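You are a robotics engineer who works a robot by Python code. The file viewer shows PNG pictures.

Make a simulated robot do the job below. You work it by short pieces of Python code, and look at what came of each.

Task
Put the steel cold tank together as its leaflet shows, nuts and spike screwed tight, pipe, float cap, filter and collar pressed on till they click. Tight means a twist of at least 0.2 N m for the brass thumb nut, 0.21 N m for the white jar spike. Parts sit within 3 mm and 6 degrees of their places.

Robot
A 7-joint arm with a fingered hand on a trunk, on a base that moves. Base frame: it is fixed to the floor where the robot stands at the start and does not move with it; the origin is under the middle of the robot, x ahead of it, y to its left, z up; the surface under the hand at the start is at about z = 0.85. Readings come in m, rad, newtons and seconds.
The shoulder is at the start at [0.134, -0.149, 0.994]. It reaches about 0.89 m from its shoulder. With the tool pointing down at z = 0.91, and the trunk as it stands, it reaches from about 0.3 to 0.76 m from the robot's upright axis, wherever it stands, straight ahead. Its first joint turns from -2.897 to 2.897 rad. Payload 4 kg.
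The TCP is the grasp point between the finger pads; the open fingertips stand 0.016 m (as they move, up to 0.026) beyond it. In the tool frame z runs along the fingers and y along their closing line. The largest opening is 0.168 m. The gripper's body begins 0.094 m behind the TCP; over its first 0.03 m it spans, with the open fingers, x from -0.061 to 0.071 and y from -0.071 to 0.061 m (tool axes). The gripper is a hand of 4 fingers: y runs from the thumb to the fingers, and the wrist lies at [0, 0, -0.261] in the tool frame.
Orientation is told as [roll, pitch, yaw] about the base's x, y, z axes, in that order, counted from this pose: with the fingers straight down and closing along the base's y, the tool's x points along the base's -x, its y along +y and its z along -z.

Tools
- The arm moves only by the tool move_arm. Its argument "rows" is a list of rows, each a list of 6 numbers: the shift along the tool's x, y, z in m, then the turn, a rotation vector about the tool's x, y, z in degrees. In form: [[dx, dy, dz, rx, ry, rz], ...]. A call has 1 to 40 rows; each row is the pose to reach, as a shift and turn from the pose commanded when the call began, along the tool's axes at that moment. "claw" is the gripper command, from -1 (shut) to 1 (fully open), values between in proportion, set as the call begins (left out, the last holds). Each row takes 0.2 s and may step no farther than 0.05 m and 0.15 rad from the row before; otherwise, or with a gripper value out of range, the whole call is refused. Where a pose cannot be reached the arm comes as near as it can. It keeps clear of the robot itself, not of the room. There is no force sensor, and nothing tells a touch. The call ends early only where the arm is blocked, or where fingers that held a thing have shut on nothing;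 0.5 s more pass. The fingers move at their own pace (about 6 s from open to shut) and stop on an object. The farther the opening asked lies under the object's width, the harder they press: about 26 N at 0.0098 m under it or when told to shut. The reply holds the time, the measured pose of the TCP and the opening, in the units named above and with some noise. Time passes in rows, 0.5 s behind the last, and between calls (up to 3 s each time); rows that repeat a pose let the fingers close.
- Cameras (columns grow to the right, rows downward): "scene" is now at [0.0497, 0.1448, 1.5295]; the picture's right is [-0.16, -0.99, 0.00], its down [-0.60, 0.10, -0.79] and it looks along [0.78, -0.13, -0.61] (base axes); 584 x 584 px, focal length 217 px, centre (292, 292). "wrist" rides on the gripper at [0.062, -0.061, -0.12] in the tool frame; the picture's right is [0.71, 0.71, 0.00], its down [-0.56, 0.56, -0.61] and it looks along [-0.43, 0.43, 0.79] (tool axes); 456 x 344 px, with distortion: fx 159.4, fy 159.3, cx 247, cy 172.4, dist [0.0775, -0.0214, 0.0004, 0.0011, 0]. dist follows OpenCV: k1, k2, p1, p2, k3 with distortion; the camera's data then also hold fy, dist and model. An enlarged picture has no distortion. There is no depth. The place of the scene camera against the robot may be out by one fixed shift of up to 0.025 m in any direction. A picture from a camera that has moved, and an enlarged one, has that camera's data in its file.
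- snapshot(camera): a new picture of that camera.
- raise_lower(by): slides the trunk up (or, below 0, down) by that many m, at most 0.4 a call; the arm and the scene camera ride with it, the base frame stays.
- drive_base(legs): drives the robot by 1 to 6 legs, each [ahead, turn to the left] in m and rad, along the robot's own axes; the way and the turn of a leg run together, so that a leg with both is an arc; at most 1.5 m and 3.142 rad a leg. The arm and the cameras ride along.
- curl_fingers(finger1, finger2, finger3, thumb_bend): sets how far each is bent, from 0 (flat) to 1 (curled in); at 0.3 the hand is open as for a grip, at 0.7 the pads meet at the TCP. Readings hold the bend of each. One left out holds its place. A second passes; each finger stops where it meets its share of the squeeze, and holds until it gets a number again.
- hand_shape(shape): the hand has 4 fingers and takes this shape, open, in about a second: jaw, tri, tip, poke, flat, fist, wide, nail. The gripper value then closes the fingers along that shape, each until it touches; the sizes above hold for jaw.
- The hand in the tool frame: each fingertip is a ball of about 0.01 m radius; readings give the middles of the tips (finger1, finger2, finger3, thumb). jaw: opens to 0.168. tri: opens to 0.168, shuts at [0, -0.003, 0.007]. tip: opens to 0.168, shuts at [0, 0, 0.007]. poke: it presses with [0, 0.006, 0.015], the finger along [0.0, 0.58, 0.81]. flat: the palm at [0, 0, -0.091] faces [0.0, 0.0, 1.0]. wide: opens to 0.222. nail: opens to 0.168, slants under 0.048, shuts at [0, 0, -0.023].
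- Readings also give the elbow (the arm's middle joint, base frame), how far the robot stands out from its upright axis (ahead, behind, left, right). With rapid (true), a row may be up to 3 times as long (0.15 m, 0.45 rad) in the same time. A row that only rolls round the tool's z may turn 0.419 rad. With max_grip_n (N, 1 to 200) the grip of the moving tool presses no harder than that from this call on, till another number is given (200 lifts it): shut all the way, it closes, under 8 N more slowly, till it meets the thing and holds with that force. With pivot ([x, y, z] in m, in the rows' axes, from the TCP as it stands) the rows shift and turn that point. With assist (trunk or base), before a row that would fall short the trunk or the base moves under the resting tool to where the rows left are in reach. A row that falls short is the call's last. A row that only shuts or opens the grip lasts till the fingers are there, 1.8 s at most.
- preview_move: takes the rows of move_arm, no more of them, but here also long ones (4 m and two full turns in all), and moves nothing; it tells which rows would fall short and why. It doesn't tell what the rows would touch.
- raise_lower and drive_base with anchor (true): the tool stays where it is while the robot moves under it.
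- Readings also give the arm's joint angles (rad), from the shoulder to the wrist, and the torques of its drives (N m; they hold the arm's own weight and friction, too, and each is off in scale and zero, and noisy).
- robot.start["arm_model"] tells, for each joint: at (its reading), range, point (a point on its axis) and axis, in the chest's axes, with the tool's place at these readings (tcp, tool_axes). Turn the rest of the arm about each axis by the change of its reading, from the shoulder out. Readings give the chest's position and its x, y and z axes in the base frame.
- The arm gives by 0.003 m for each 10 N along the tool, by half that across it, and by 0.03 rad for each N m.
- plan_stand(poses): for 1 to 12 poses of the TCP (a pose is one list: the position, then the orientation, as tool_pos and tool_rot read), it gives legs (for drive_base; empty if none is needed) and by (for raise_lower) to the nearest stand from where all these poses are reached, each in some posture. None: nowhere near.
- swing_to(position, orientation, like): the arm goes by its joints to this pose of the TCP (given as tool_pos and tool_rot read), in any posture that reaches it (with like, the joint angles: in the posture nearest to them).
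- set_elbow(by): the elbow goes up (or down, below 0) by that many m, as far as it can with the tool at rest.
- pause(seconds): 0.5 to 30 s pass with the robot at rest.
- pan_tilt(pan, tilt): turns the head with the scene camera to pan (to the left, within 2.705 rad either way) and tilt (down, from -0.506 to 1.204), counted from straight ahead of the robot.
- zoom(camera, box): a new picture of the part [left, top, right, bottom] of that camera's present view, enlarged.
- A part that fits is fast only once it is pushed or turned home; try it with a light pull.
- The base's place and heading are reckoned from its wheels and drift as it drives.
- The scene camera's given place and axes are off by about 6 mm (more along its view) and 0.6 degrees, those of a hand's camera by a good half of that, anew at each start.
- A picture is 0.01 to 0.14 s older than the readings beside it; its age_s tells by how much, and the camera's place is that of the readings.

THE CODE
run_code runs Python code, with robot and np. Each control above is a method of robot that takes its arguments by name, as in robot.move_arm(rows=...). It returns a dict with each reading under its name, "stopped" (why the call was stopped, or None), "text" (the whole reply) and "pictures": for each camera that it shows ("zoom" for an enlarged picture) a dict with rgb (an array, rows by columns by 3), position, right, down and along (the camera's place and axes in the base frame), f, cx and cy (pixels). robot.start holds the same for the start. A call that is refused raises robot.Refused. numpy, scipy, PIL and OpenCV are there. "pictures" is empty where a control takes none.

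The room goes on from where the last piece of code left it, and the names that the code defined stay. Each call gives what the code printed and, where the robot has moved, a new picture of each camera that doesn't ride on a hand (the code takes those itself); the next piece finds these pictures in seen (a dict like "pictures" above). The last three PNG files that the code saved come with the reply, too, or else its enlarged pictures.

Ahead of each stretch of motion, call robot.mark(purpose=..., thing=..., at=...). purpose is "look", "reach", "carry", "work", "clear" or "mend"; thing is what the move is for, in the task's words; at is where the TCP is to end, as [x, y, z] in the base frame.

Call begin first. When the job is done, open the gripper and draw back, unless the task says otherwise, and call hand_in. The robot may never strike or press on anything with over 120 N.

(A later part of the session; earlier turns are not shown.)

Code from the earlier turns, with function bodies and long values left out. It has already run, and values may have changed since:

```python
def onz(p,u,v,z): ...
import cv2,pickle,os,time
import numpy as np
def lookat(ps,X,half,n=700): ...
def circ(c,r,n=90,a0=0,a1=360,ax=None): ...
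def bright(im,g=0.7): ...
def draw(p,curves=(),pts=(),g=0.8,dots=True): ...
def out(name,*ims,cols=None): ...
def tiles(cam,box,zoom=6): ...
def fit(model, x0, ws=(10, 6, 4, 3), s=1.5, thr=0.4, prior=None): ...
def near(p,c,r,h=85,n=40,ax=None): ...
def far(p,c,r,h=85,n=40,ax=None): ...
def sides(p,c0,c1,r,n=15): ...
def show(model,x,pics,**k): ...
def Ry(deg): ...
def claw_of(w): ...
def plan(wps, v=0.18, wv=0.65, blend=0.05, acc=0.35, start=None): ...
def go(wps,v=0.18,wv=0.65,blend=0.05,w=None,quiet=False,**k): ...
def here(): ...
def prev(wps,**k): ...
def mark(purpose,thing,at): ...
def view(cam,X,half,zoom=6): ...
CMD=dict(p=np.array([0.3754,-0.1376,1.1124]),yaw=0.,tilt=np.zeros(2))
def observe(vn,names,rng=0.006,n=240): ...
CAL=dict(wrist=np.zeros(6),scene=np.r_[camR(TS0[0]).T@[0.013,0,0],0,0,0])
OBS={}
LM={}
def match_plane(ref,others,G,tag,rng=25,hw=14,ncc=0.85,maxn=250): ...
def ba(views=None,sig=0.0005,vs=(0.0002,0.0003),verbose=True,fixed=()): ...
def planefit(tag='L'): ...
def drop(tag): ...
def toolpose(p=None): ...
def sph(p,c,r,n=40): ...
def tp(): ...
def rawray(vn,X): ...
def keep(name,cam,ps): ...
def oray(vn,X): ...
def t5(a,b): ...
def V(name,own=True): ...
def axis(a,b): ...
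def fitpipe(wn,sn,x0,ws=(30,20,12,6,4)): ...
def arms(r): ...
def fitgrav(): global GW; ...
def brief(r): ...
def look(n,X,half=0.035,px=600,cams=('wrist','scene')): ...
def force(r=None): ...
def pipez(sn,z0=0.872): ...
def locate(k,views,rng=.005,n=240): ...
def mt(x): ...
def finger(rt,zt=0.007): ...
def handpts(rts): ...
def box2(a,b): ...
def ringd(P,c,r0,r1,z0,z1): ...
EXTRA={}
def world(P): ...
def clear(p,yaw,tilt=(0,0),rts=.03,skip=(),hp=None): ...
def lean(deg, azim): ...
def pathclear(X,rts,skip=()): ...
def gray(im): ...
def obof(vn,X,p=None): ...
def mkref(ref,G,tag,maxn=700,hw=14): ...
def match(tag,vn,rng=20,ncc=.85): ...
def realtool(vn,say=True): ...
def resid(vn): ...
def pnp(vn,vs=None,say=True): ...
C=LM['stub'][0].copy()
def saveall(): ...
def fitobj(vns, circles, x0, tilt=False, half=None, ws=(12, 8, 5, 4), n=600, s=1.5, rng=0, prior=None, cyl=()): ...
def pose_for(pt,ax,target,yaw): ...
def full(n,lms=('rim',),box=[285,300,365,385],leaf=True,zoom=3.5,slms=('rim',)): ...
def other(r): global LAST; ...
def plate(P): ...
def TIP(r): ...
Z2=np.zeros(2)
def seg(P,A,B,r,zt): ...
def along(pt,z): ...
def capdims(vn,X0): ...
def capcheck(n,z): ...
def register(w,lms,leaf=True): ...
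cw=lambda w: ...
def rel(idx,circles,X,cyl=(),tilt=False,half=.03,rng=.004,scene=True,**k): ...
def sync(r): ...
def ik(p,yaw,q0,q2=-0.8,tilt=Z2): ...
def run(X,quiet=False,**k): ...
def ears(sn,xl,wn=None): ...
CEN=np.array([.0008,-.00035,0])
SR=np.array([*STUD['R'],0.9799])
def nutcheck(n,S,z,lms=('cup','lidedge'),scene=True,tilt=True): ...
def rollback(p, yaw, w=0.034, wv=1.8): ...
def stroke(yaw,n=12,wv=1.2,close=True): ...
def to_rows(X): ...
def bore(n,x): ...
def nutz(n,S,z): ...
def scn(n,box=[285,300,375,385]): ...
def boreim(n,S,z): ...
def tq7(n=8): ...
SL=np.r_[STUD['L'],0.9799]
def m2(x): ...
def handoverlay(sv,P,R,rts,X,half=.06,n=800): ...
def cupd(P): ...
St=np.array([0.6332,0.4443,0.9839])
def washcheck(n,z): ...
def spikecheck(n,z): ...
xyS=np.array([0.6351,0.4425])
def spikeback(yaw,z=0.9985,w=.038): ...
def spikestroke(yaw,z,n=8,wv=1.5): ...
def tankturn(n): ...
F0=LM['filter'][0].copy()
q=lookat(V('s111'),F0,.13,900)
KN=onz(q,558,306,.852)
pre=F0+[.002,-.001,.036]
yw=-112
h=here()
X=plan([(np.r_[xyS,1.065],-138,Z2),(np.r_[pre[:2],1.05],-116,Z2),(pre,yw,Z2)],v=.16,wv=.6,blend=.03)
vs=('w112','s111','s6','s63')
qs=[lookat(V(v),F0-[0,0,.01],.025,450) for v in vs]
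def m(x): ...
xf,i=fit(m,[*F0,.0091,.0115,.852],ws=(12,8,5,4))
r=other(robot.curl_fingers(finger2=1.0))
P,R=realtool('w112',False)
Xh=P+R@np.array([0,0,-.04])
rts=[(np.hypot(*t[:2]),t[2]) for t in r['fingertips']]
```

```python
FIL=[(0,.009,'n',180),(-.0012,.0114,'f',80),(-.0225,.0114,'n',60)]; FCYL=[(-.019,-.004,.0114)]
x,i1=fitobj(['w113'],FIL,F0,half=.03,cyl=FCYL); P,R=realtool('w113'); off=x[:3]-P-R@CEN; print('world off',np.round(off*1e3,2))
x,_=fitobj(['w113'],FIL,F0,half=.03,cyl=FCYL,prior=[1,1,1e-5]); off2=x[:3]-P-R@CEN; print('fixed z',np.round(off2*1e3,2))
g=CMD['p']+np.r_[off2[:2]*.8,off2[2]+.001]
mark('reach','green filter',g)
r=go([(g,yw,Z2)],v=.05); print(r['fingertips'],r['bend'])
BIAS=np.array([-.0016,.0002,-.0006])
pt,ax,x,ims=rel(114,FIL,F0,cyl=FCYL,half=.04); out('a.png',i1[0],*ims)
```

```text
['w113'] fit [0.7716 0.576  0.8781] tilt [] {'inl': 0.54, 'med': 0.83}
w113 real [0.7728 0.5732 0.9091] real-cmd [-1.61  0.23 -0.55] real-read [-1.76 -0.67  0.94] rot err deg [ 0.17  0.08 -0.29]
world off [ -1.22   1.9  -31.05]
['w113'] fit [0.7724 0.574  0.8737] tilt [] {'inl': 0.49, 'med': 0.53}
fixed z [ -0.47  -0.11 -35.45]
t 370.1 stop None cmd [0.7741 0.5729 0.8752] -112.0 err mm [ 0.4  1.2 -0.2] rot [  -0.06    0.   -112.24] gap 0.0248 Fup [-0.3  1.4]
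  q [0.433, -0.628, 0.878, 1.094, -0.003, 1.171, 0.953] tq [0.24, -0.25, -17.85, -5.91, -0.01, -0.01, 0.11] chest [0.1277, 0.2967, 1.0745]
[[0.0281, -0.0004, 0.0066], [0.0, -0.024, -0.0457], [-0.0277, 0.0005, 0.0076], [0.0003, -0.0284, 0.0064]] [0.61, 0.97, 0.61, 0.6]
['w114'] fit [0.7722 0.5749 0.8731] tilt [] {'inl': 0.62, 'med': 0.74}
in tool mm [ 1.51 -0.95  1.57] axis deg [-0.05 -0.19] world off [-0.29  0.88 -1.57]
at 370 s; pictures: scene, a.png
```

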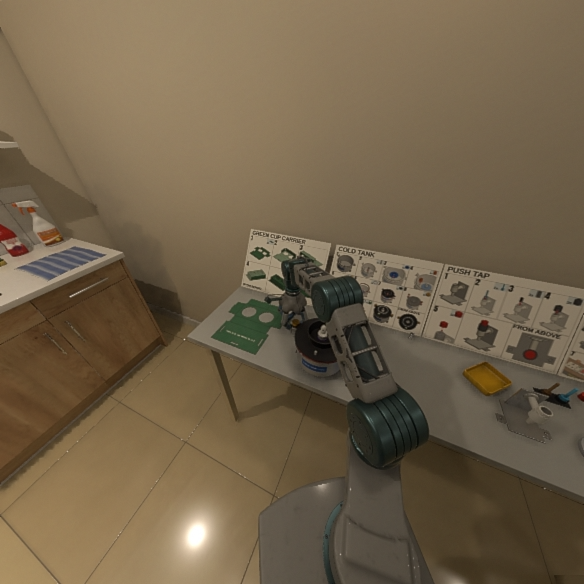

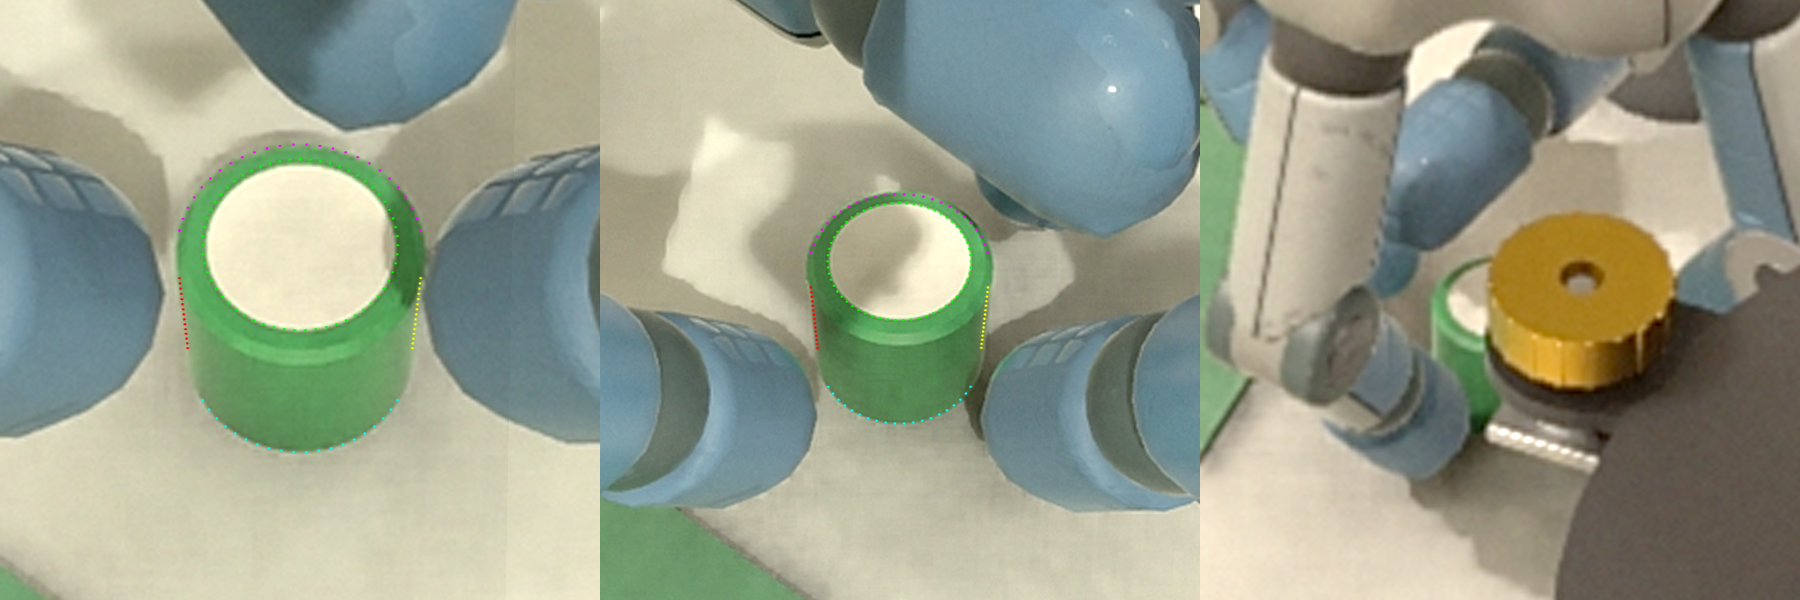

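```python
g=CMD['p']+[-.0003,.0004,-.0005]
mark('reach','green filter',g)
r=go([(g,yw,Z2)],v=.03,max_grip_n=7)
r=other(robot.curl_fingers(finger1=0.7,finger3=0.7))
FIL=[(0,.00895,'n',180),(-.0012,.0115,'f',80),(-.0012,.0115,'n',70),(-.022,.0115,'n',60)]; FCYL=[(-.019,-.004,.0115)]
pt,ax,x,ims=rel(115,FIL,F0,cyl=FCYL,half=.04,tilt=True); out('a.png',*ims)
```

```text
t 370.8 stop None cmd [0.7738 0.5733 0.8747] -112.0 err mm [-0.3  0.9 -0.7] rot [  -0.06    0.   -112.24] gap 0.0248 Fup [ 0.6 -0.9]
  q [0.436, -0.632, 0.876, 1.101, -0.003, 1.166, 0.953] tq [-0.52, 0.47, -17.41, -6.53, 0.08, 0.1, 0.08] chest [0.1276, 0.2967, 1.0745]
t 372.1 stop None cmd [0.7738 0.5733 0.8747] -112.0 err mm [ 0.   1.  -0.5] rot [  -0.06    0.   -112.24] gap 0.0209 Fup [0.1 0.2]
  q [0.435, -0.63, 0.878, 1.098, -0.005, 1.168, 0.953] tq [0.01, -0.1, -17.66, -6.23, 0.02, 0.04, 0.12] chest [0.1276, 0.2967, 1.0745]
  tips [[0.022, 0.0001, 0.0066], [-0.0001, -0.0231, -0.0532], [-0.0216, -0.0003, 0.0073], [0.0003, -0.0284, 0.0064]] [0.64, 1.0, 0.64, 0.6]
['w115'] fit [0.7722 0.5756 0.8738] tilt [ 0.43 -0.31] {'inl': 0.6, 'med': 0.49}
in tool mm [ 1.89 -0.8   0.31] axis deg [-0.1   0.33] world off [-0.01  1.19 -0.31]
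at 372 s; pictures: scene, a.png
```

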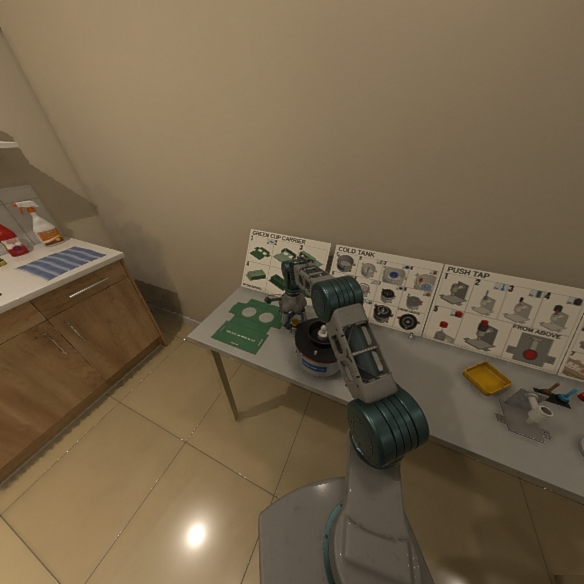

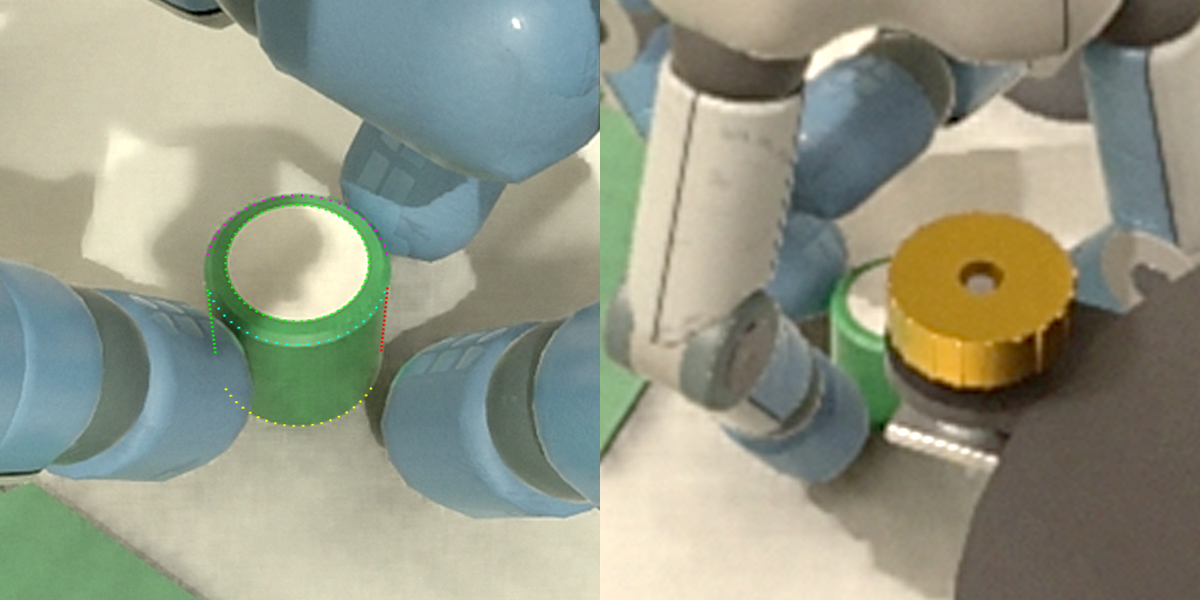

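```python
r=other(robot.pause(seconds=1.0))
pt,ax,x,ims=rel(116,FIL,F0,cyl=FCYL,half=.04,tilt=True); out('a.png',*ims)
```

```text
t 373.1 stop None cmd [0.7738 0.5733 0.8747] -112.0 err mm [1.  1.1 0.7] rot [  -0.06    0.   -112.24] gap 0.0198 Fup [1.1 1.1]
  q [0.435, -0.63, 0.876, 1.098, -0.003, 1.168, 0.953] tq [-0.06, -0.02, -17.16, -5.98, 0.04, 0.07, 0.12] chest [0.1276, 0.2967, 1.0745]
  tips [[0.0214, -0.0002, 0.0074], [-0.0001, -0.0231, -0.0532], [-0.0197, 0.0001, 0.0081], [0.0003, -0.0284, 0.0064]] [0.65, 1.0, 0.65, 0.6]
['w116'] fit [0.7722 0.5754 0.8733] tilt [ 0.36 -0.47] {'inl': 0.65, 'med': 0.43}
in tool mm [ 1.78 -0.72  0.87] axis deg [-0.27  0.32] world off [ 0.02  1.04 -0.87]
at 373 s; pictures: scene, a.png
```

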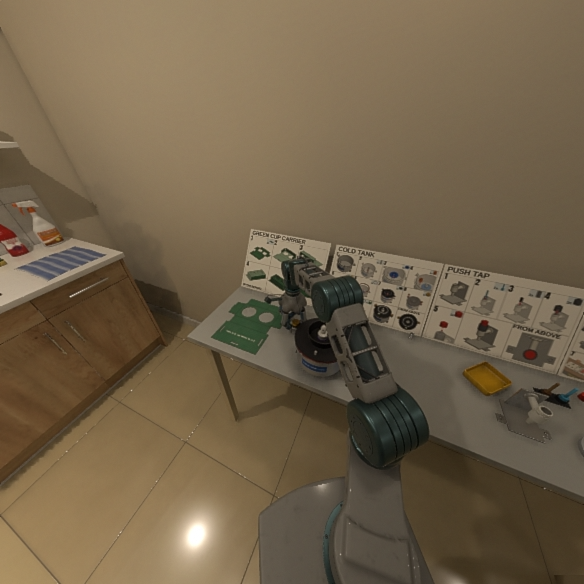

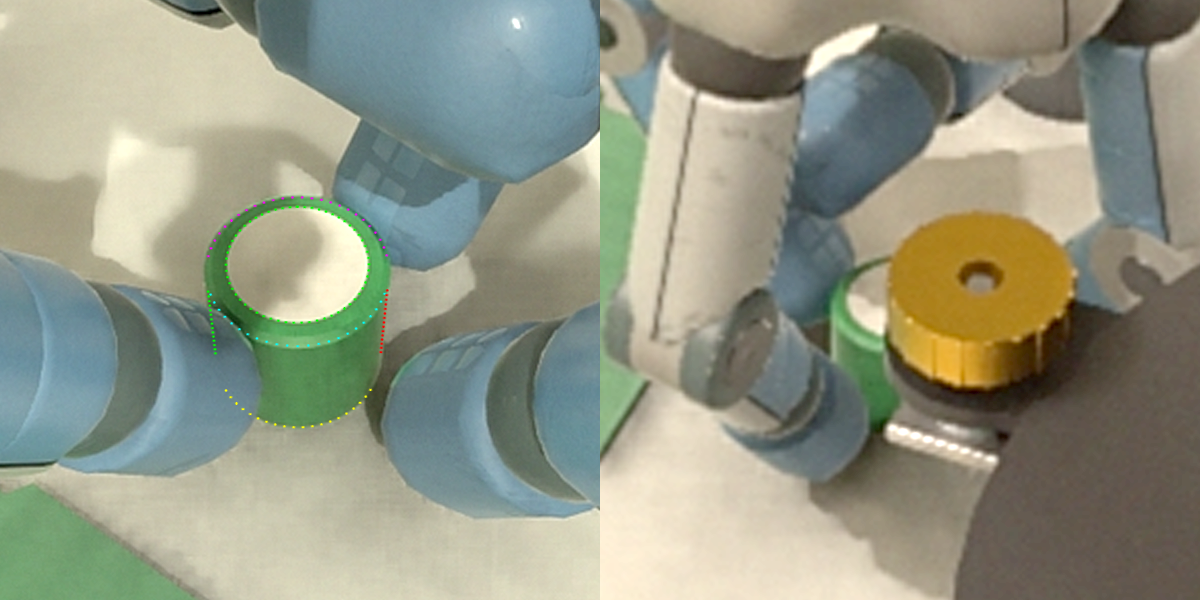

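```python
r=run(here()[None],max_grip_n=16); print(r['fingertips'])
r=other(robot.curl_fingers(finger1=0.72,finger3=0.72))
pt,ax,x,ims=rel(117,FIL,F0,cyl=FCYL,half=.04,tilt=True); out('a.png',*ims)
```

```text
t 373.3 stop None cmd [0.7738 0.5733 0.8747] -112.0 err mm [1.  1.1 0.7] rot [  -0.06    0.   -112.24] gap 0.0198 Fup [1.4 1.2]
  q [0.435, -0.63, 0.876, 1.098, -0.003, 1.168, 0.953] tq [0.02, -0.08, -17.02, -5.96, 0.04, 0.07, 0.11] chest [0.1276, 0.2967, 1.0745]
[[0.0214, -0.0002, 0.0074], [-0.0001, -0.0231, -0.0532], [-0.0197, 0.0001, 0.0081], [0.0003, -0.0284, 0.0064]]
t 374.2 stop None cmd [0.7738 0.5733 0.8747] -112.0 err mm [0.5 0.4 0.9] rot [  -0.06    0.   -112.24] gap 0.0195 Fup [2.8 2.9]
  q [0.435, -0.63, 0.876, 1.096, -0.003, 1.169, 0.953] tq [-0.08, -0.1, -16.3, -5.48, 0.06, 0.05, 0.1] chest [0.1275, 0.2966, 1.0745]
  tips [[0.0193, 0.0006, 0.0084], [-0.0001, -0.0231, -0.0532], [-0.0203, -0.0006, 0.0089], [0.0003, -0.0284, 0.0064]] [0.65, 1.0, 0.65, 0.6]
['w117'] fit [0.7722 0.5754 0.8725] tilt [ 0.45 -0.36] {'inl': 0.59, 'med': 0.55}
in tool mm [ 1.75 -0.72  1.61] axis deg [-0.05  0.37] world off [ 0.01  1.03 -1.61]
at 374 s; pictures: scene, a.png
```

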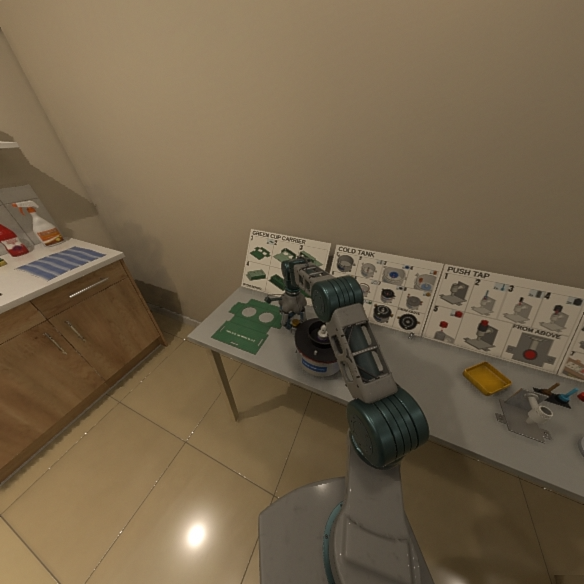

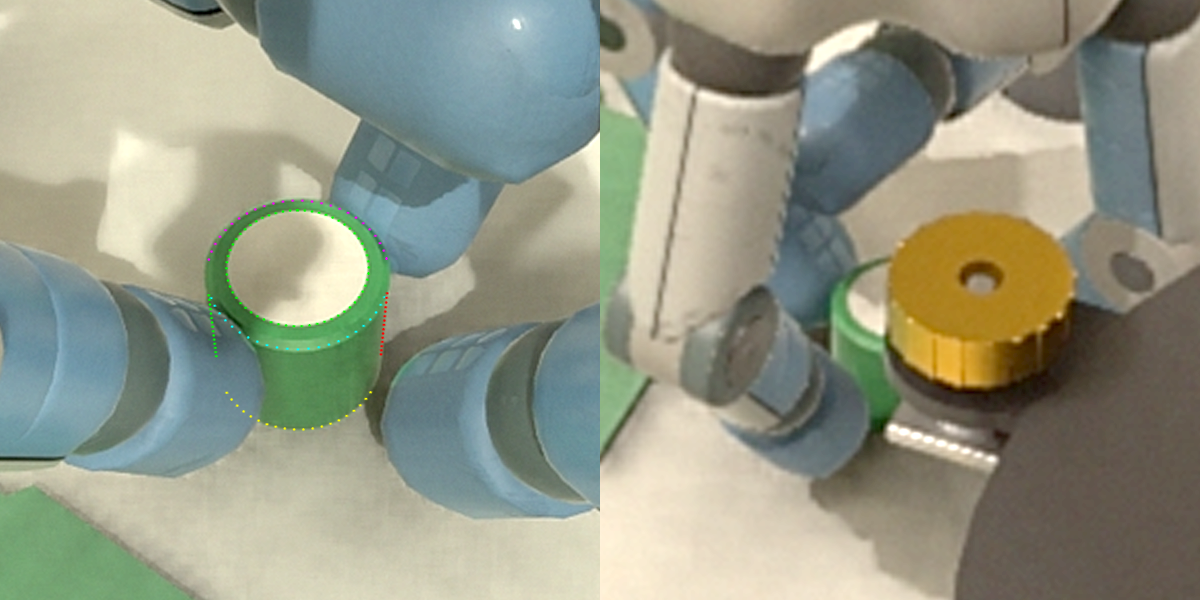

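```python
VT=LM['vent'][0].copy()
def frts(r): 
    t=r['fingertips']; return [(t[0][0],t[0][2]),(t[1][1],t[1][2]),(-t[2][0],t[2][2]),(-t[3][1],t[3][2])]
tg0=VT+[0,0,.0295]
mark('carry','green filter',tg0)
r=go([(CMD['p']+[0,0,.03],yw,Z2)],v=.08); print(r['fingertips'])
pt,ax,x,ims=rel(118,FIL,F0+[0,0,.028],cyl=FCYL,half=.04,tilt=True,scene=False); out('b.png',*ims)
assert pt[2]<.005 and np.abs(ax[:2]).max()<.08
BIAS=np.array([-.001,.0015,0]); tgt=VT+[0,0,.027]-Ry(yw)@pt-BIAS
wps=[(np.r_[CMD['p'][:2],1.035],yw,Z2),([0.60,0.545,1.04],yw,Z2),(np.r_[tgt[:2],1.035],yw,Z2),(tgt,yw,Z2)]
X=plan(wps,v=.15,blend=.03); print(tgt,len(X),pathclear(X,frts(r)),clear(tgt-[0,0,.02],yw,rts=frts(r)),clear(tgt-[0,0,.02],yw,rts=frts(r),skip=('lid','vent')))
assert pathclear(X,frts(r))[0]>5
r=run(X); print(r['fingertips'])
def filcheck(n,z):
    ims=full(n,lms=('cup','lidedge','nutRtop','spiketip'),slms=('cup','lidedge','nutRtop'),box=[285,305,375,390])
    x1,i1=fitobj(['w%d'%n],FIL,[VT[0],VT[1],z],tilt=True,half=.035,rng=.004,cyl=FCYL); P,R=realtool('w%d'%n,False); print('wrist only: off',np.round((x1[:3]-VT)*1e3,2),'in tool',np.round(R.T@(x1[:3]-P)*1e3,2))
    x,i2=fitobj(['w%d'%n,'s%d'%n],FIL,x1,tilt=True,half=.035,cyl=FCYL); print('both: off',np.round((x[:3]-VT)*1e3,2),'bottom off',np.round((x[:3]-axis(*x[3:])*.022-VT)*1e3,2),'in tool',np.round(R.T@(x[:3]-P)*1e3,2))
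    out('a.png',i2[0],cv2.resize(i2[1],(600,600)),cv2.resize(ims[0],(600,600)))
    return x
LM['nutRtop']=(np.r_[SR[:2],.9814],[.0134]); LM['spiketip']=(np.array([St[0],St[1],.9887+.0336]),[.003])
x=filcheck(119,VT[2]+.027)
```

```text
t 375.5 stop None cmd [0.7738 0.5733 0.9047] -112.0 err mm [-0.5  0.4  0.2] rot [  -0.06    0.   -112.24] gap 0.0196 Fup [-0.3  0.9]
  q [0.422, -0.613, 0.824, 1.082, -0.005, 1.236, 0.949] tq [0.03, -0.24, -17.55, -6.14, 0.14, 0.13, 0.09] chest [0.1277, 0.2967, 1.0745]
[[0.0193, 0.0006, 0.0084], [-0.0001, -0.0231, -0.0532], [-0.0203, -0.0006, 0.0089], [0.0003, -0.0284, 0.0064]]
['w118'] fit [0.772  0.5756 0.9022] tilt [ 0.11 -0.33] {'inl': 0.6, 'med': 0.56}
in tool mm [ 1.87 -0.98  1.98] axis deg [-0.23  0.04] world off [-0.19  1.23 -1.98]
[0.5639 0.4564 1.0076] 16 (8.5, 'cup', 'dist0', [0.564, 0.456, 1.008]) (1.6, 'lid', 'dist2') (7.2, 'cup', 'dist0')
t 378.9 stop None cmd [0.5639 0.4564 1.0076] -112.0 err mm [-0.9 -0.3 -1.8] rot [  -0.06    0.   -112.24] gap 0.0196 Fup [ 0.1 -0.4]
  q [0.653, -0.984, -0.106, 2.054, -0.005, 1.196, 1.089] tq [0.16, -0.1, -7.11, -6.46, 0.01, 0.04, 0.16] chest [0.1277, 0.2966, 1.0745]
[[0.0193, 0.0006, 0.0084], [-0.0001, -0.0231, -0.0532], [-0.0203, -0.0006, 0.0089], [0.0003, -0.0284, 0.0064]]
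leaflet 17
w119 resid mm {'cup': 0.06, 'lidedge': 0.11, 'nutRtop': 0.05, 'spiketip': 0.77}
w119 real [0.5615 0.4562 1.0068] real-cmd [-2.34 -0.21 -0.79] real-read [-1.46  0.12  1.02] rot err deg [ 0.15  0.11 -0.21]
s119 resid mm {'cup': 0.57, 'lidedge': 0.06, 'nutRtop': 0.22}
['w119'] fit [0.5613 0.4584 1.005 ] tilt [ 0.42 -0.39] {'inl': 0.51, 'med': 0.81}
wrist only: off [-1.4  -1.62 26.36] in tool [ 1.92 -1.07  1.84]
['w119', 's119'] fit [0.5617 0.4574 1.0033] tilt [ 0.89 -0.68] {'inl': 0.43, 'med': 0.99}
both: off [-0.94 -2.62 24.65] bottom off [-1.28 -2.35  2.65] in tool [ 1.17 -0.27  3.54]
at 379 s; pictures: scene, b.png, a.png
```

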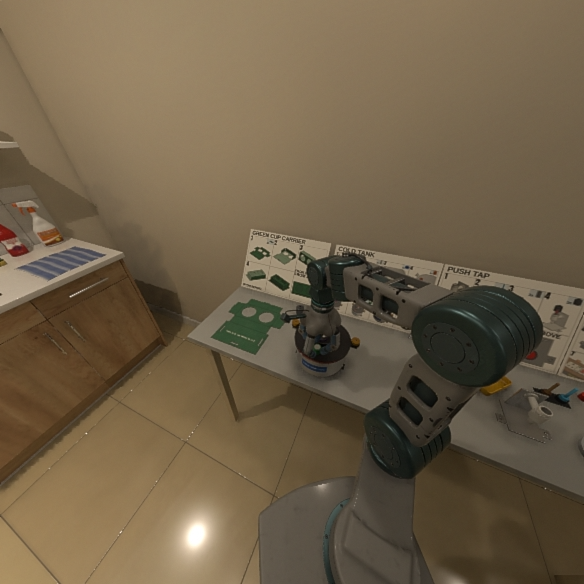

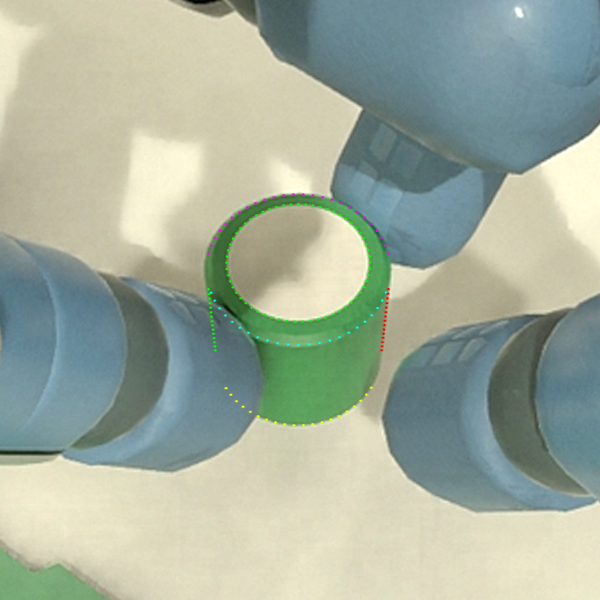

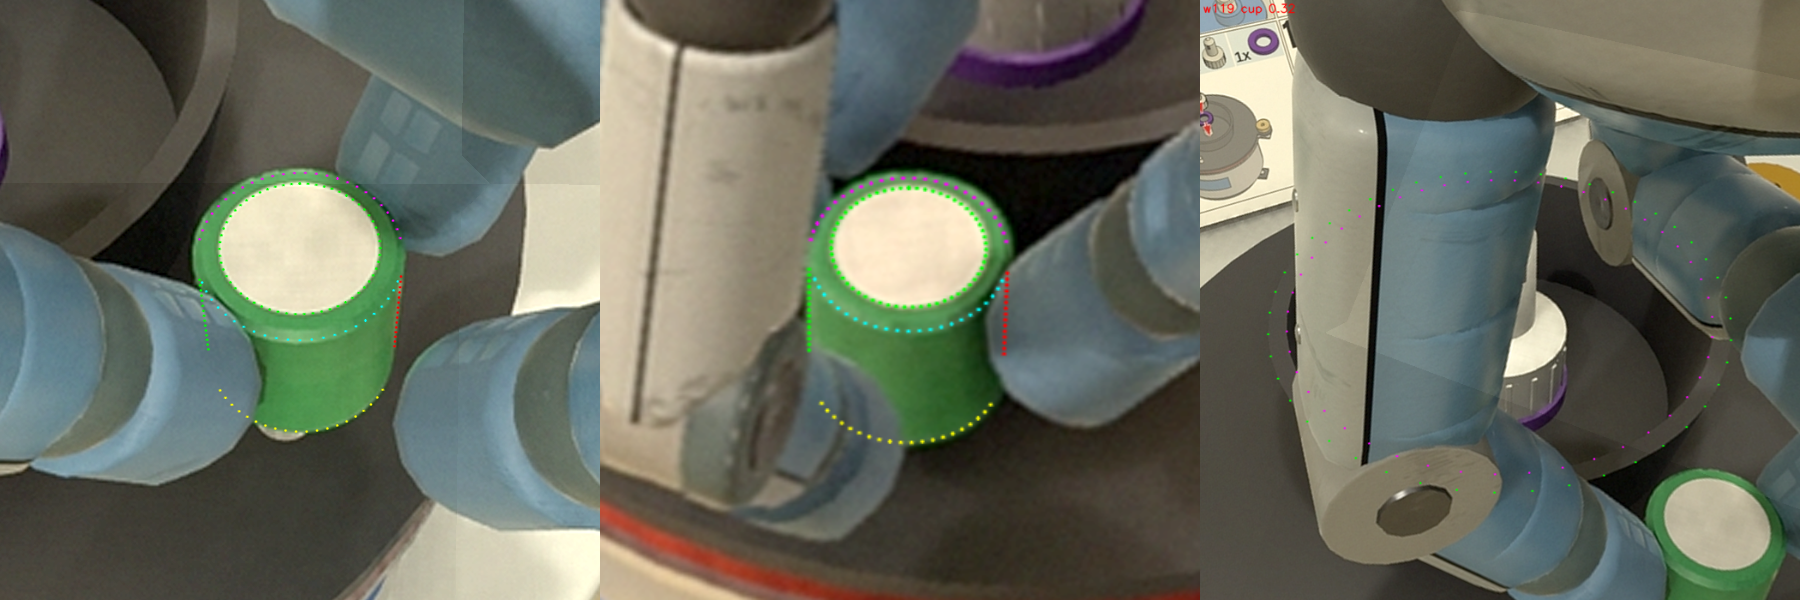

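```python
OBS.pop(('s119','cup')); LM['nutLtop']=(np.r_[SL[0]-.0001,SL[1]-.0004,.9814],[.0134]); ims=observe('s119',('nutLtop',),.002,n=300); pnp('s119')
qs=[lookat(V(v),x[:3]-[0,0,.011],.03,700) for v in('w119','s119')]
def m(x):
    a=axis(*x[3:5]); c=x[:3]; L=[]
    for q in qs:
        L+=[(q,circ(c,x[5],60,ax=a)),(q,far(q,c-a*.0003,x[6]-.001,60,24,a)),(q,near(q,c-a*x[7],x[6],45,24,a))]+[(q,s) for s in sides(q,c-a*.018,c-a*.003,x[6])]
    return L
xf,i=fit(m,[*x,.009,.012,.022],ws=(12,8,5,4)); print(xf,i,'off',np.round((xf[:3]-VT)*1e3,2),'bottom',np.round((xf[:3]-axis(*xf[3:5])*xf[7]-VT)*1e3,2),np.degrees(xf[3:5]))
ims=[draw(q,[c for p,c in m(xf) if p is q]+[circ(VT-[0,0,.0106],.004,30)]) for q in qs]
out('a.png',*ims)
```

```text
s119 resid mm {'lidedge': 0.21, 'nutRtop': 0.03, 'nutLtop': 0.16}
[ 0.5619  0.4573  1.0031  0.0026 -0.0057  0.009   0.0119  0.022 ] {'inl': 0.49, 'med': 0.57} off [-0.77 -2.78 24.49] bottom [-0.83 -2.65  2.48] [ 0.1474 -0.3263]
at 379 s; pictures: a.png
```

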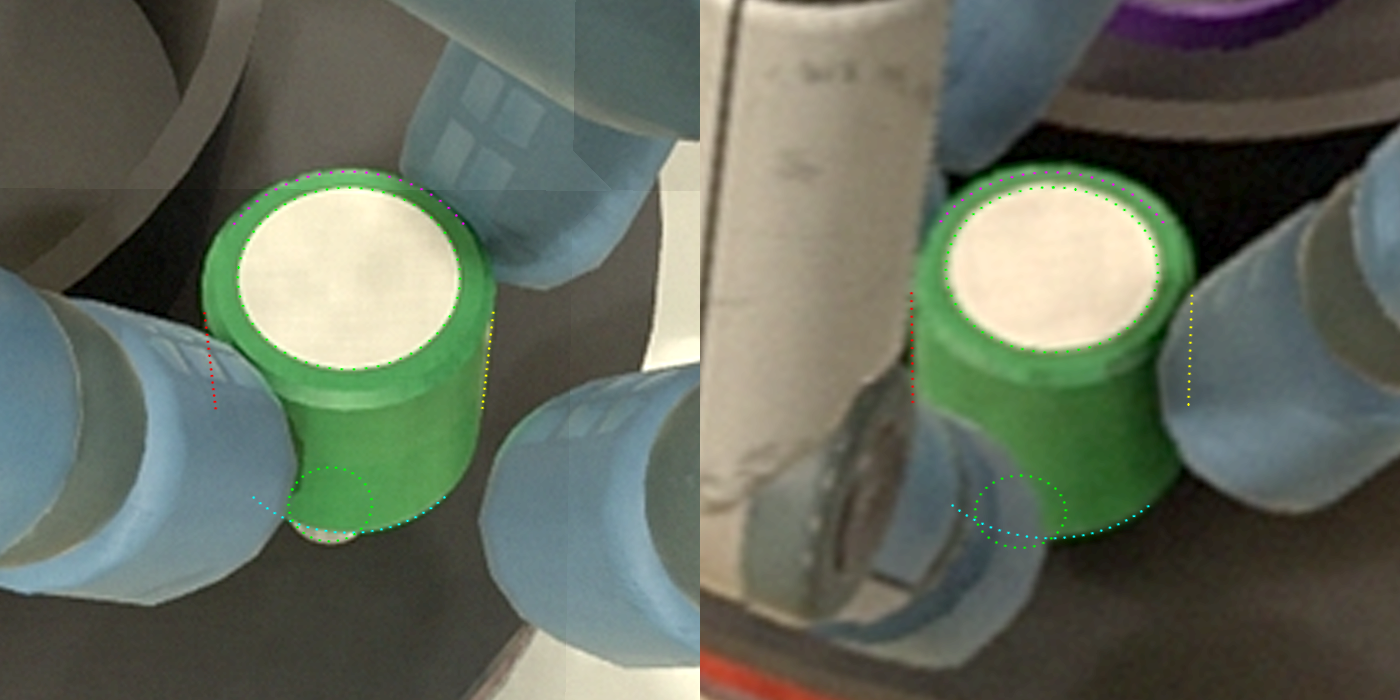

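```python
FIL=[(0,.009,'n',180),(-.0003,.011,'f',60),(-.022,.012,'n',45)]; FCYL=[(-.018,-.003,.012)]
vs=('w95','w101','w104','w107','w108','w110','s79','s107')
qs=[lookat(V(v),VT-[0,0,.005],.012,400) for v in vs]
def m(x):
    c=np.r_[x[:2],0]; L=[]
    for q in qs:
        L+=[(q,circ(c+[0,0,x[2]],x[3],40)),(q,near(q,c+[0,0,x[5]],x[4],60,20))]+[(q,s) for s in sides(q,c+[0,0,.969],c+[0,0,.977],x[4])]
    return L
xv,i=fit(m,[*VT,.003,.004,.968],ws=(12,8,5,4)); print(np.round(xv,5),i,'shift',np.round((xv[:3]-VT)*1e3,2))
out('a.png',*show(m,xv,qs),cols=4)
```

```text
[0.5626 0.4601 0.9786 0.003  0.004  0.9677] {'inl': 0.27, 'med': 0.82} shift [-0.08  0.08 -0.08]
at 379 s; pictures: a.png
```

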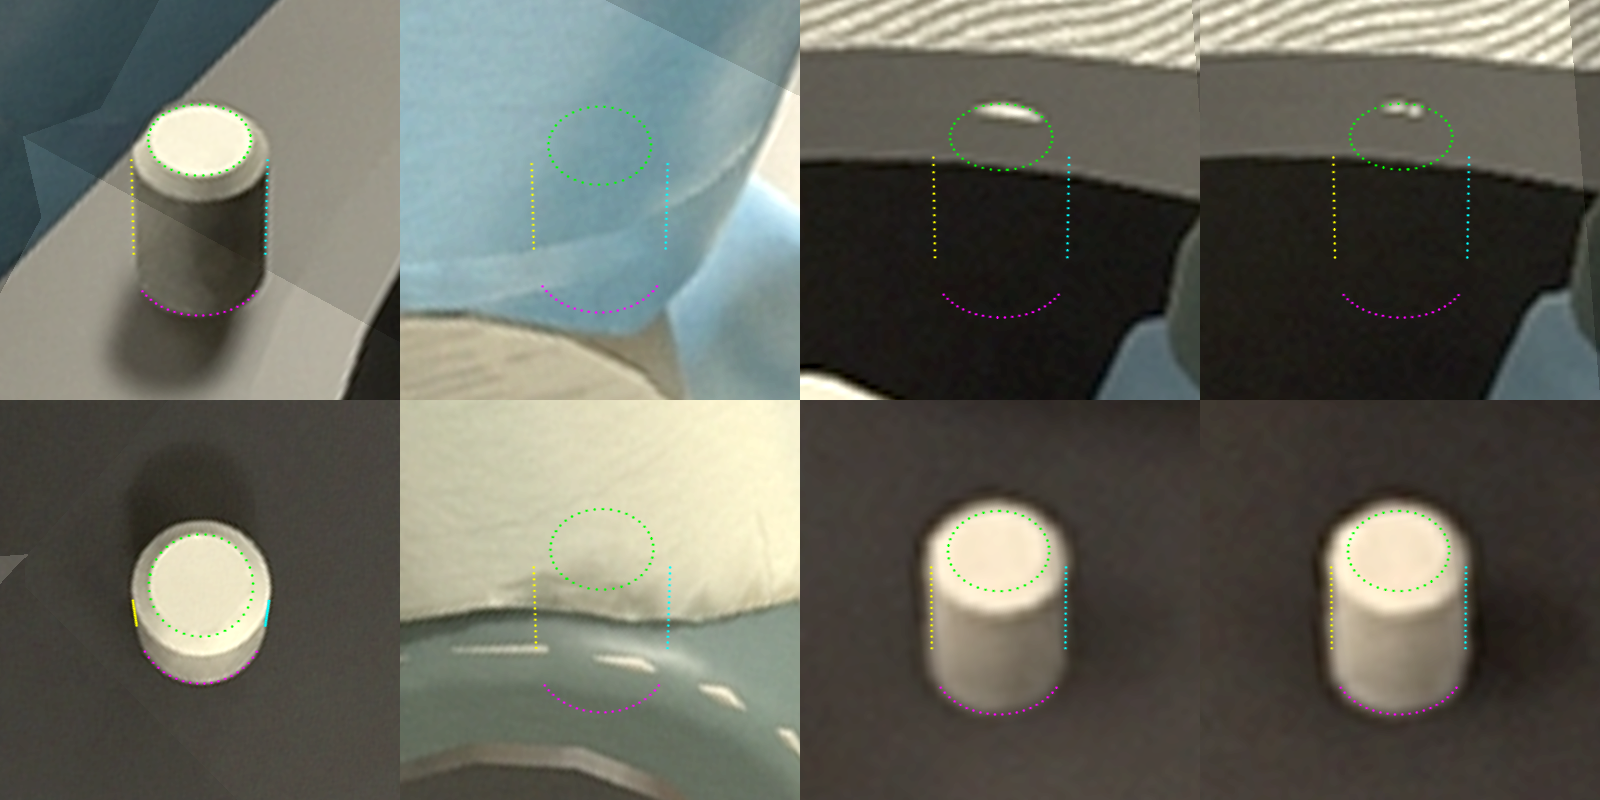

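```python
VT=xv[:3].copy(); LM['vent']=(VT,[.003])
def filcheck(n,z):
    ims=full(n,lms=('cup','lidedge','nutRtop'),slms=('lidedge','nutRtop','nutLtop'),box=[285,305,375,390])
    x1,i1=fitobj(['w%d'%n],FIL,[VT[0],VT[1],z],tilt=True,half=.035,rng=.004,cyl=FCYL); P,R=realtool('w%d'%n,False); print('wrist only: off',np.round((x1[:3]-VT)*1e3,2),'in tool',np.round(R.T@(x1[:3]-P)*1e3,2))
    x,i2=fitobj(['w%d'%n,'s%d'%n],FIL,x1,tilt=True,half=.035,cyl=FCYL); print('both: off',np.round((x[:3]-VT)*1e3,2),'bottom off',np.round((x[:3]-axis(*x[3:])*.022-VT)*1e3,2),'in tool',np.round(R.T@(x[:3]-P)*1e3,2))
    out('a.png',i2[0],cv2.resize(i2[1],(600,600)))
    return x
g=CMD['p']+[.0007,.0024,-.0012]
mark('carry','green filter',g)
r=go([(g,yw,Z2)],v=.03)
x=filcheck(120,VT[2]+.0235)
```

```text
t 379.5 stop None cmd [0.5646 0.4588 1.0064] -112.0 err mm [ 0.   0.4 -0.1] rot [  -0.06    0.   -112.24] gap 0.0196 Fup [ 0.4 -1. ]
  q [0.646, -0.983, -0.099, 2.049, -0.005, 1.192, 1.093] tq [-0.45, 0.37, -7.13, -6.61, 0.15, 0.01, 0.14] chest [0.1276, 0.2967, 1.0745]
leaflet 18
w120 resid mm {'cup': 0.06, 'lidedge': 0.11, 'nutRtop': 0.08}
w120 real [0.5624 0.4591 1.0059] real-cmd [-2.21  0.25 -0.53] real-read [-2.24 -0.12 -0.41] rot err deg [ 0.16  0.14 -0.23]
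s120 resid mm {'lidedge': 0.33, 'nutRtop': 0.12, 'nutLtop': 0.26}
['w120'] fit [0.5628 0.46   1.002 ] tilt [-0.2  -0.35] {'inl': 0.75, 'med': 0.16}
wrist only: off [ 0.19 -0.14 23.4 ] in tool [0.98 0.05 3.94]
['w120', 's120'] fit [0.5627 0.4602 1.0024] tilt [-0.2  -0.35] {'inl': 0.6, 'med': 0.7}
both: off [ 0.14  0.06 23.8 ] bottom off [0.22 0.19 1.8 ] in tool [ 1.14 -0.07  3.54]
at 379 s; pictures: scene, a.png
```

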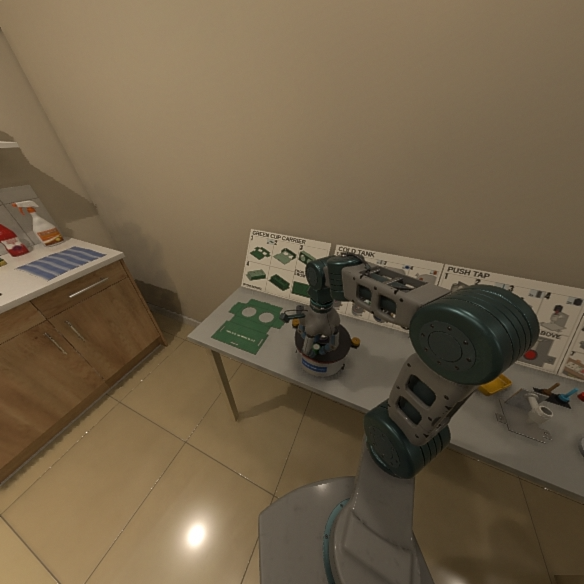

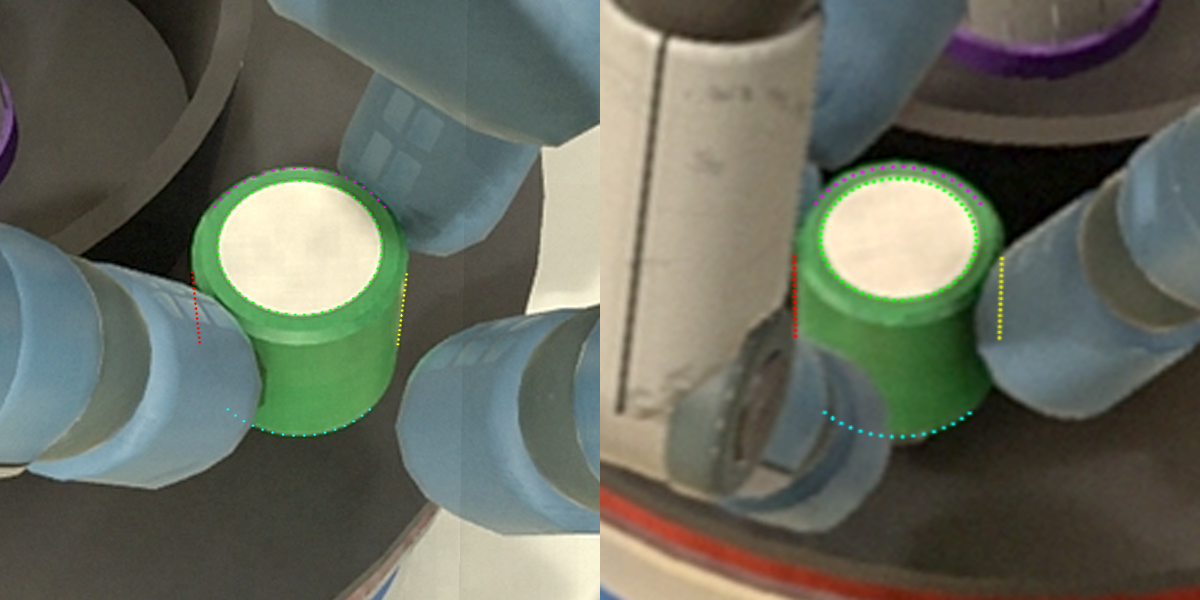

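```python
g=CMD['p']+[-.0001,-.0001,-.0125]
mark('carry','green filter',g)
r=go([(g,yw,Z2)],v=.025); print(r['fingertips'])
x=filcheck(121,VT[2]+.0125); print('bottom above lid',(x[2]-.022-.9677)*1e3)
```

```text
t 380.6 stop None cmd [0.5645 0.4587 0.9939] -112.0 err mm [-0.7 -0.4 -0.5] rot [  -0.06    0.   -112.24] gap 0.0195 Fup [0.6 0.7]
  q [0.648, -0.983, -0.084, 2.079, -0.005, 1.148, 1.093] tq [0.76, -0.01, -7.19, -6.06, 0.16, -0.19, 0.09] chest [0.1274, 0.2966, 1.0745]
[[0.0193, 0.0006, 0.0084], [-0.0001, -0.0231, -0.0532], [-0.0203, -0.0006, 0.0089], [0.0003, -0.0284, 0.0064]]
leaflet 16
w121 resid mm {'cup': 0.04, 'lidedge': 0.12, 'nutRtop': 0.02}
w121 real [0.5633 0.4588 0.9933] real-cmd [-1.2   0.09 -0.57] real-read [-0.53  0.52 -0.05] rot err deg [ 0.12  0.13 -0.2 ]
s121 resid mm {'lidedge': 0.31, 'nutRtop': 0.06, 'nutLtop': 0.37}
['w121'] fit [0.5633 0.4596 0.9899] tilt [ 0.58 -0.23] {'inl': 0.8, 'med': 0.15}
wrist only: off [ 0.7  -0.48 11.35] in tool [ 0.75 -0.29  3.45]
['w121', 's121'] fit [0.5631 0.4601 0.9906] tilt [ 0.41 -0.19] {'inl': 0.65, 'med': 0.47}
both: off [ 0.55 -0.06 12.07] bottom off [ 0.4   0.01 -9.93] in tool [ 1.09 -0.59  2.72]
bottom above lid 0.9254862412543252
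at 381 s; pictures: scene, a.png
```

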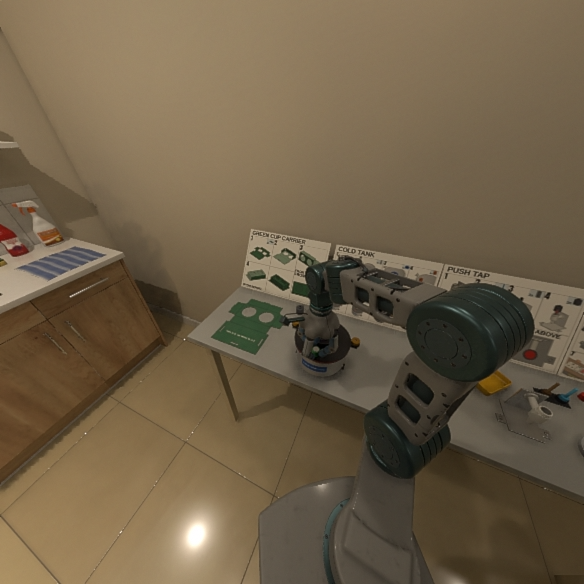

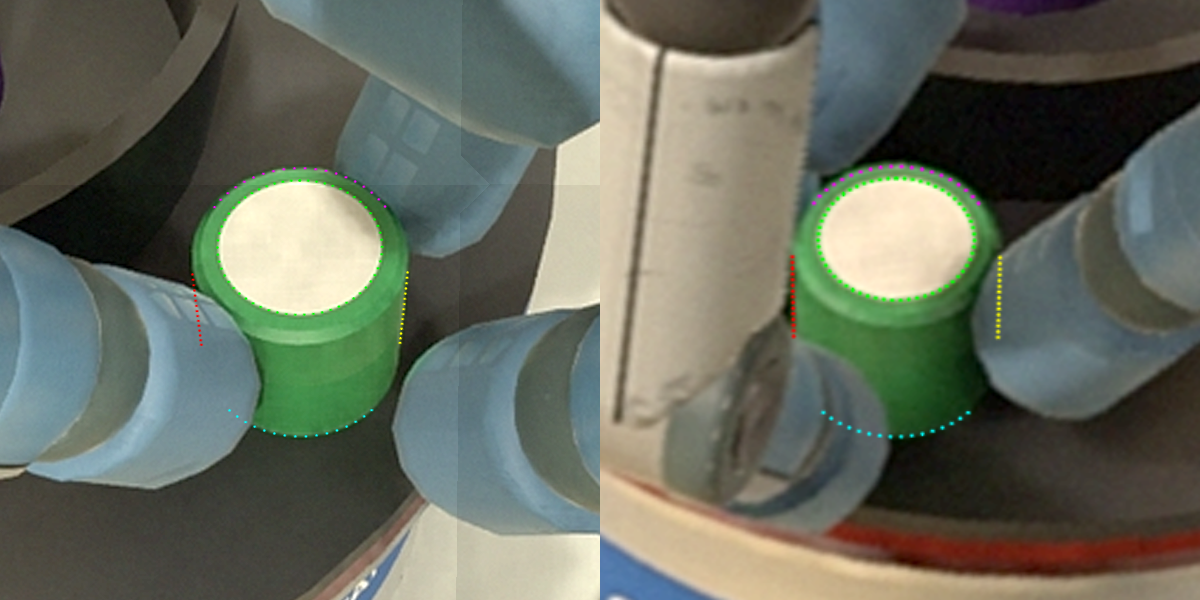

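```python
g=CMD['p']+[-.0003,0,-.002]
mark('work','green filter',g-[0,0,.008])
r=go([(g,yw,Z2)],v=.025,max_grip_n=200)
r=other(robot.curl_fingers(finger1=0.74,finger3=0.74))
x=filcheck(122,VT[2]+.012); print('bottom above lid',(x[2]-.022-.9677)*1e3)
r=go([(g-[0,0,.007],yw,Z2)],v=.02); print(r['fingertips'])
x=filcheck(123,VT[2]+.0112); print('bottom above lid',(x[2]-.022-.9677)*1e3)
```

```text
t 381.2 stop None cmd [0.5642 0.4587 0.9919] -112.0 err mm [ 0.7  0.5 -0.1] rot [  -0.06    0.   -112.24] gap 0.0196 Fup [2.7 1. ]
  q [0.648, -0.981, -0.079, 2.082, -0.005, 1.141, 1.091] tq [-0.02, 0.33, -6.64, -5.97, 0.09, -0.32, 0.1] chest [0.1274, 0.2966, 1.0745]
t 382.1 stop None cmd [0.5642 0.4587 0.9919] -112.0 err mm [ 0.7  0.5 -0.2] rot [  -0.06    0.   -112.24] gap 0.019 Fup [0.7 0.1]
  q [0.648, -0.983, -0.08, 2.084, -0.005, 1.14, 1.091] tq [0.09, -0.01, -7.19, -6.21, 0.04, -0.06, 0.12] chest [0.1275, 0.2966, 1.0744]
  tips [[0.0193, -0.0003, 0.0083], [-0.0001, -0.0231, -0.0532], [-0.0187, 0.0, 0.0078], [0.0003, -0.0284, 0.0064]] [0.65, 1.0, 0.65, 0.6]
leaflet 15
w122 resid mm {'cup': 0.04, 'lidedge': 0.12, 'nutRtop': 0.03}
w122 real [0.5635 0.4587 0.991 ] real-cmd [-0.69 -0.   -0.9 ] real-read [-1.42 -0.47 -0.69] rot err deg [ 0.23  0.08 -0.21]
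s122 resid mm {'lidedge': 0.16, 'nutRtop': 0.09, 'nutLtop': 0.03}
['w122'] fit [0.5629 0.4596 0.9893] tilt [ 0.02 -0.08] {'inl': 0.8, 'med': 0.18}
wrist only: off [ 0.33 -0.53 10.75] in tool [ 0.57 -0.84  1.71]
['w122', 's122'] fit [0.5628 0.46   0.9899] tilt [-0.24 -0.09] {'inl': 0.7, 'med': 0.41}
both: off [ 0.18 -0.14 11.38] bottom off [  0.28  -0.11 -10.62] in tool [ 0.87 -1.13  1.09]
bottom above lid 0.2351120593585554
t 383.0 stop None cmd [0.5642 0.4587 0.9849] -112.0 err mm [-1.3 -0.   5.5] rot [  -0.06    0.11 -112.36] gap 0.0188 Fup [11.3 11.8]
  q [0.648, -0.983, -0.08, 2.093, -0.003, 1.126, 1.093] tq [-0.44, -0.77, -4.13, -2.99, -0.12, 0.12, 0.13] chest [0.1272, 0.2963, 1.0746]
[[0.0193, -0.0003, 0.0083], [-0.0001, -0.0231, -0.0532], [-0.0187, 0.0, 0.0078], [0.0003, -0.0284, 0.0064]]
leaflet 15
w123 resid mm {'cup': 0.07, 'lidedge': 0.11, 'nutRtop': 0.0}
w123 real [0.5633 0.4586 0.9888] real-cmd [-0.92 -0.18  3.84] real-read [ 0.36 -0.15 -1.65] rot err deg [ 0.33 -0.13 -0.24]
s123 resid mm {'lidedge': 1.05, 'nutRtop': 0.09, 'nutLtop': 0.7}
['w123'] fit [0.563  0.4595 0.9891] tilt [-0.17 -0.06] {'inl': 0.81, 'med': 0.15}
wrist only: off [ 0.39 -0.65 10.5 ] in tool [ 0.73 -0.61 -0.3 ]
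['w123', 's123'] fit [0.5627 0.4601 0.9901] tilt [-0.44  0.06] {'inl': 0.55, 'med': 0.5}
both: off [ 0.16 -0.03 11.52] bottom off [  0.33  -0.06 -10.48] in tool [ 1.23 -1.05 -1.32]
bottom above lid 0.3784859068954871
at 383 s; pictures: scene, a.png
```

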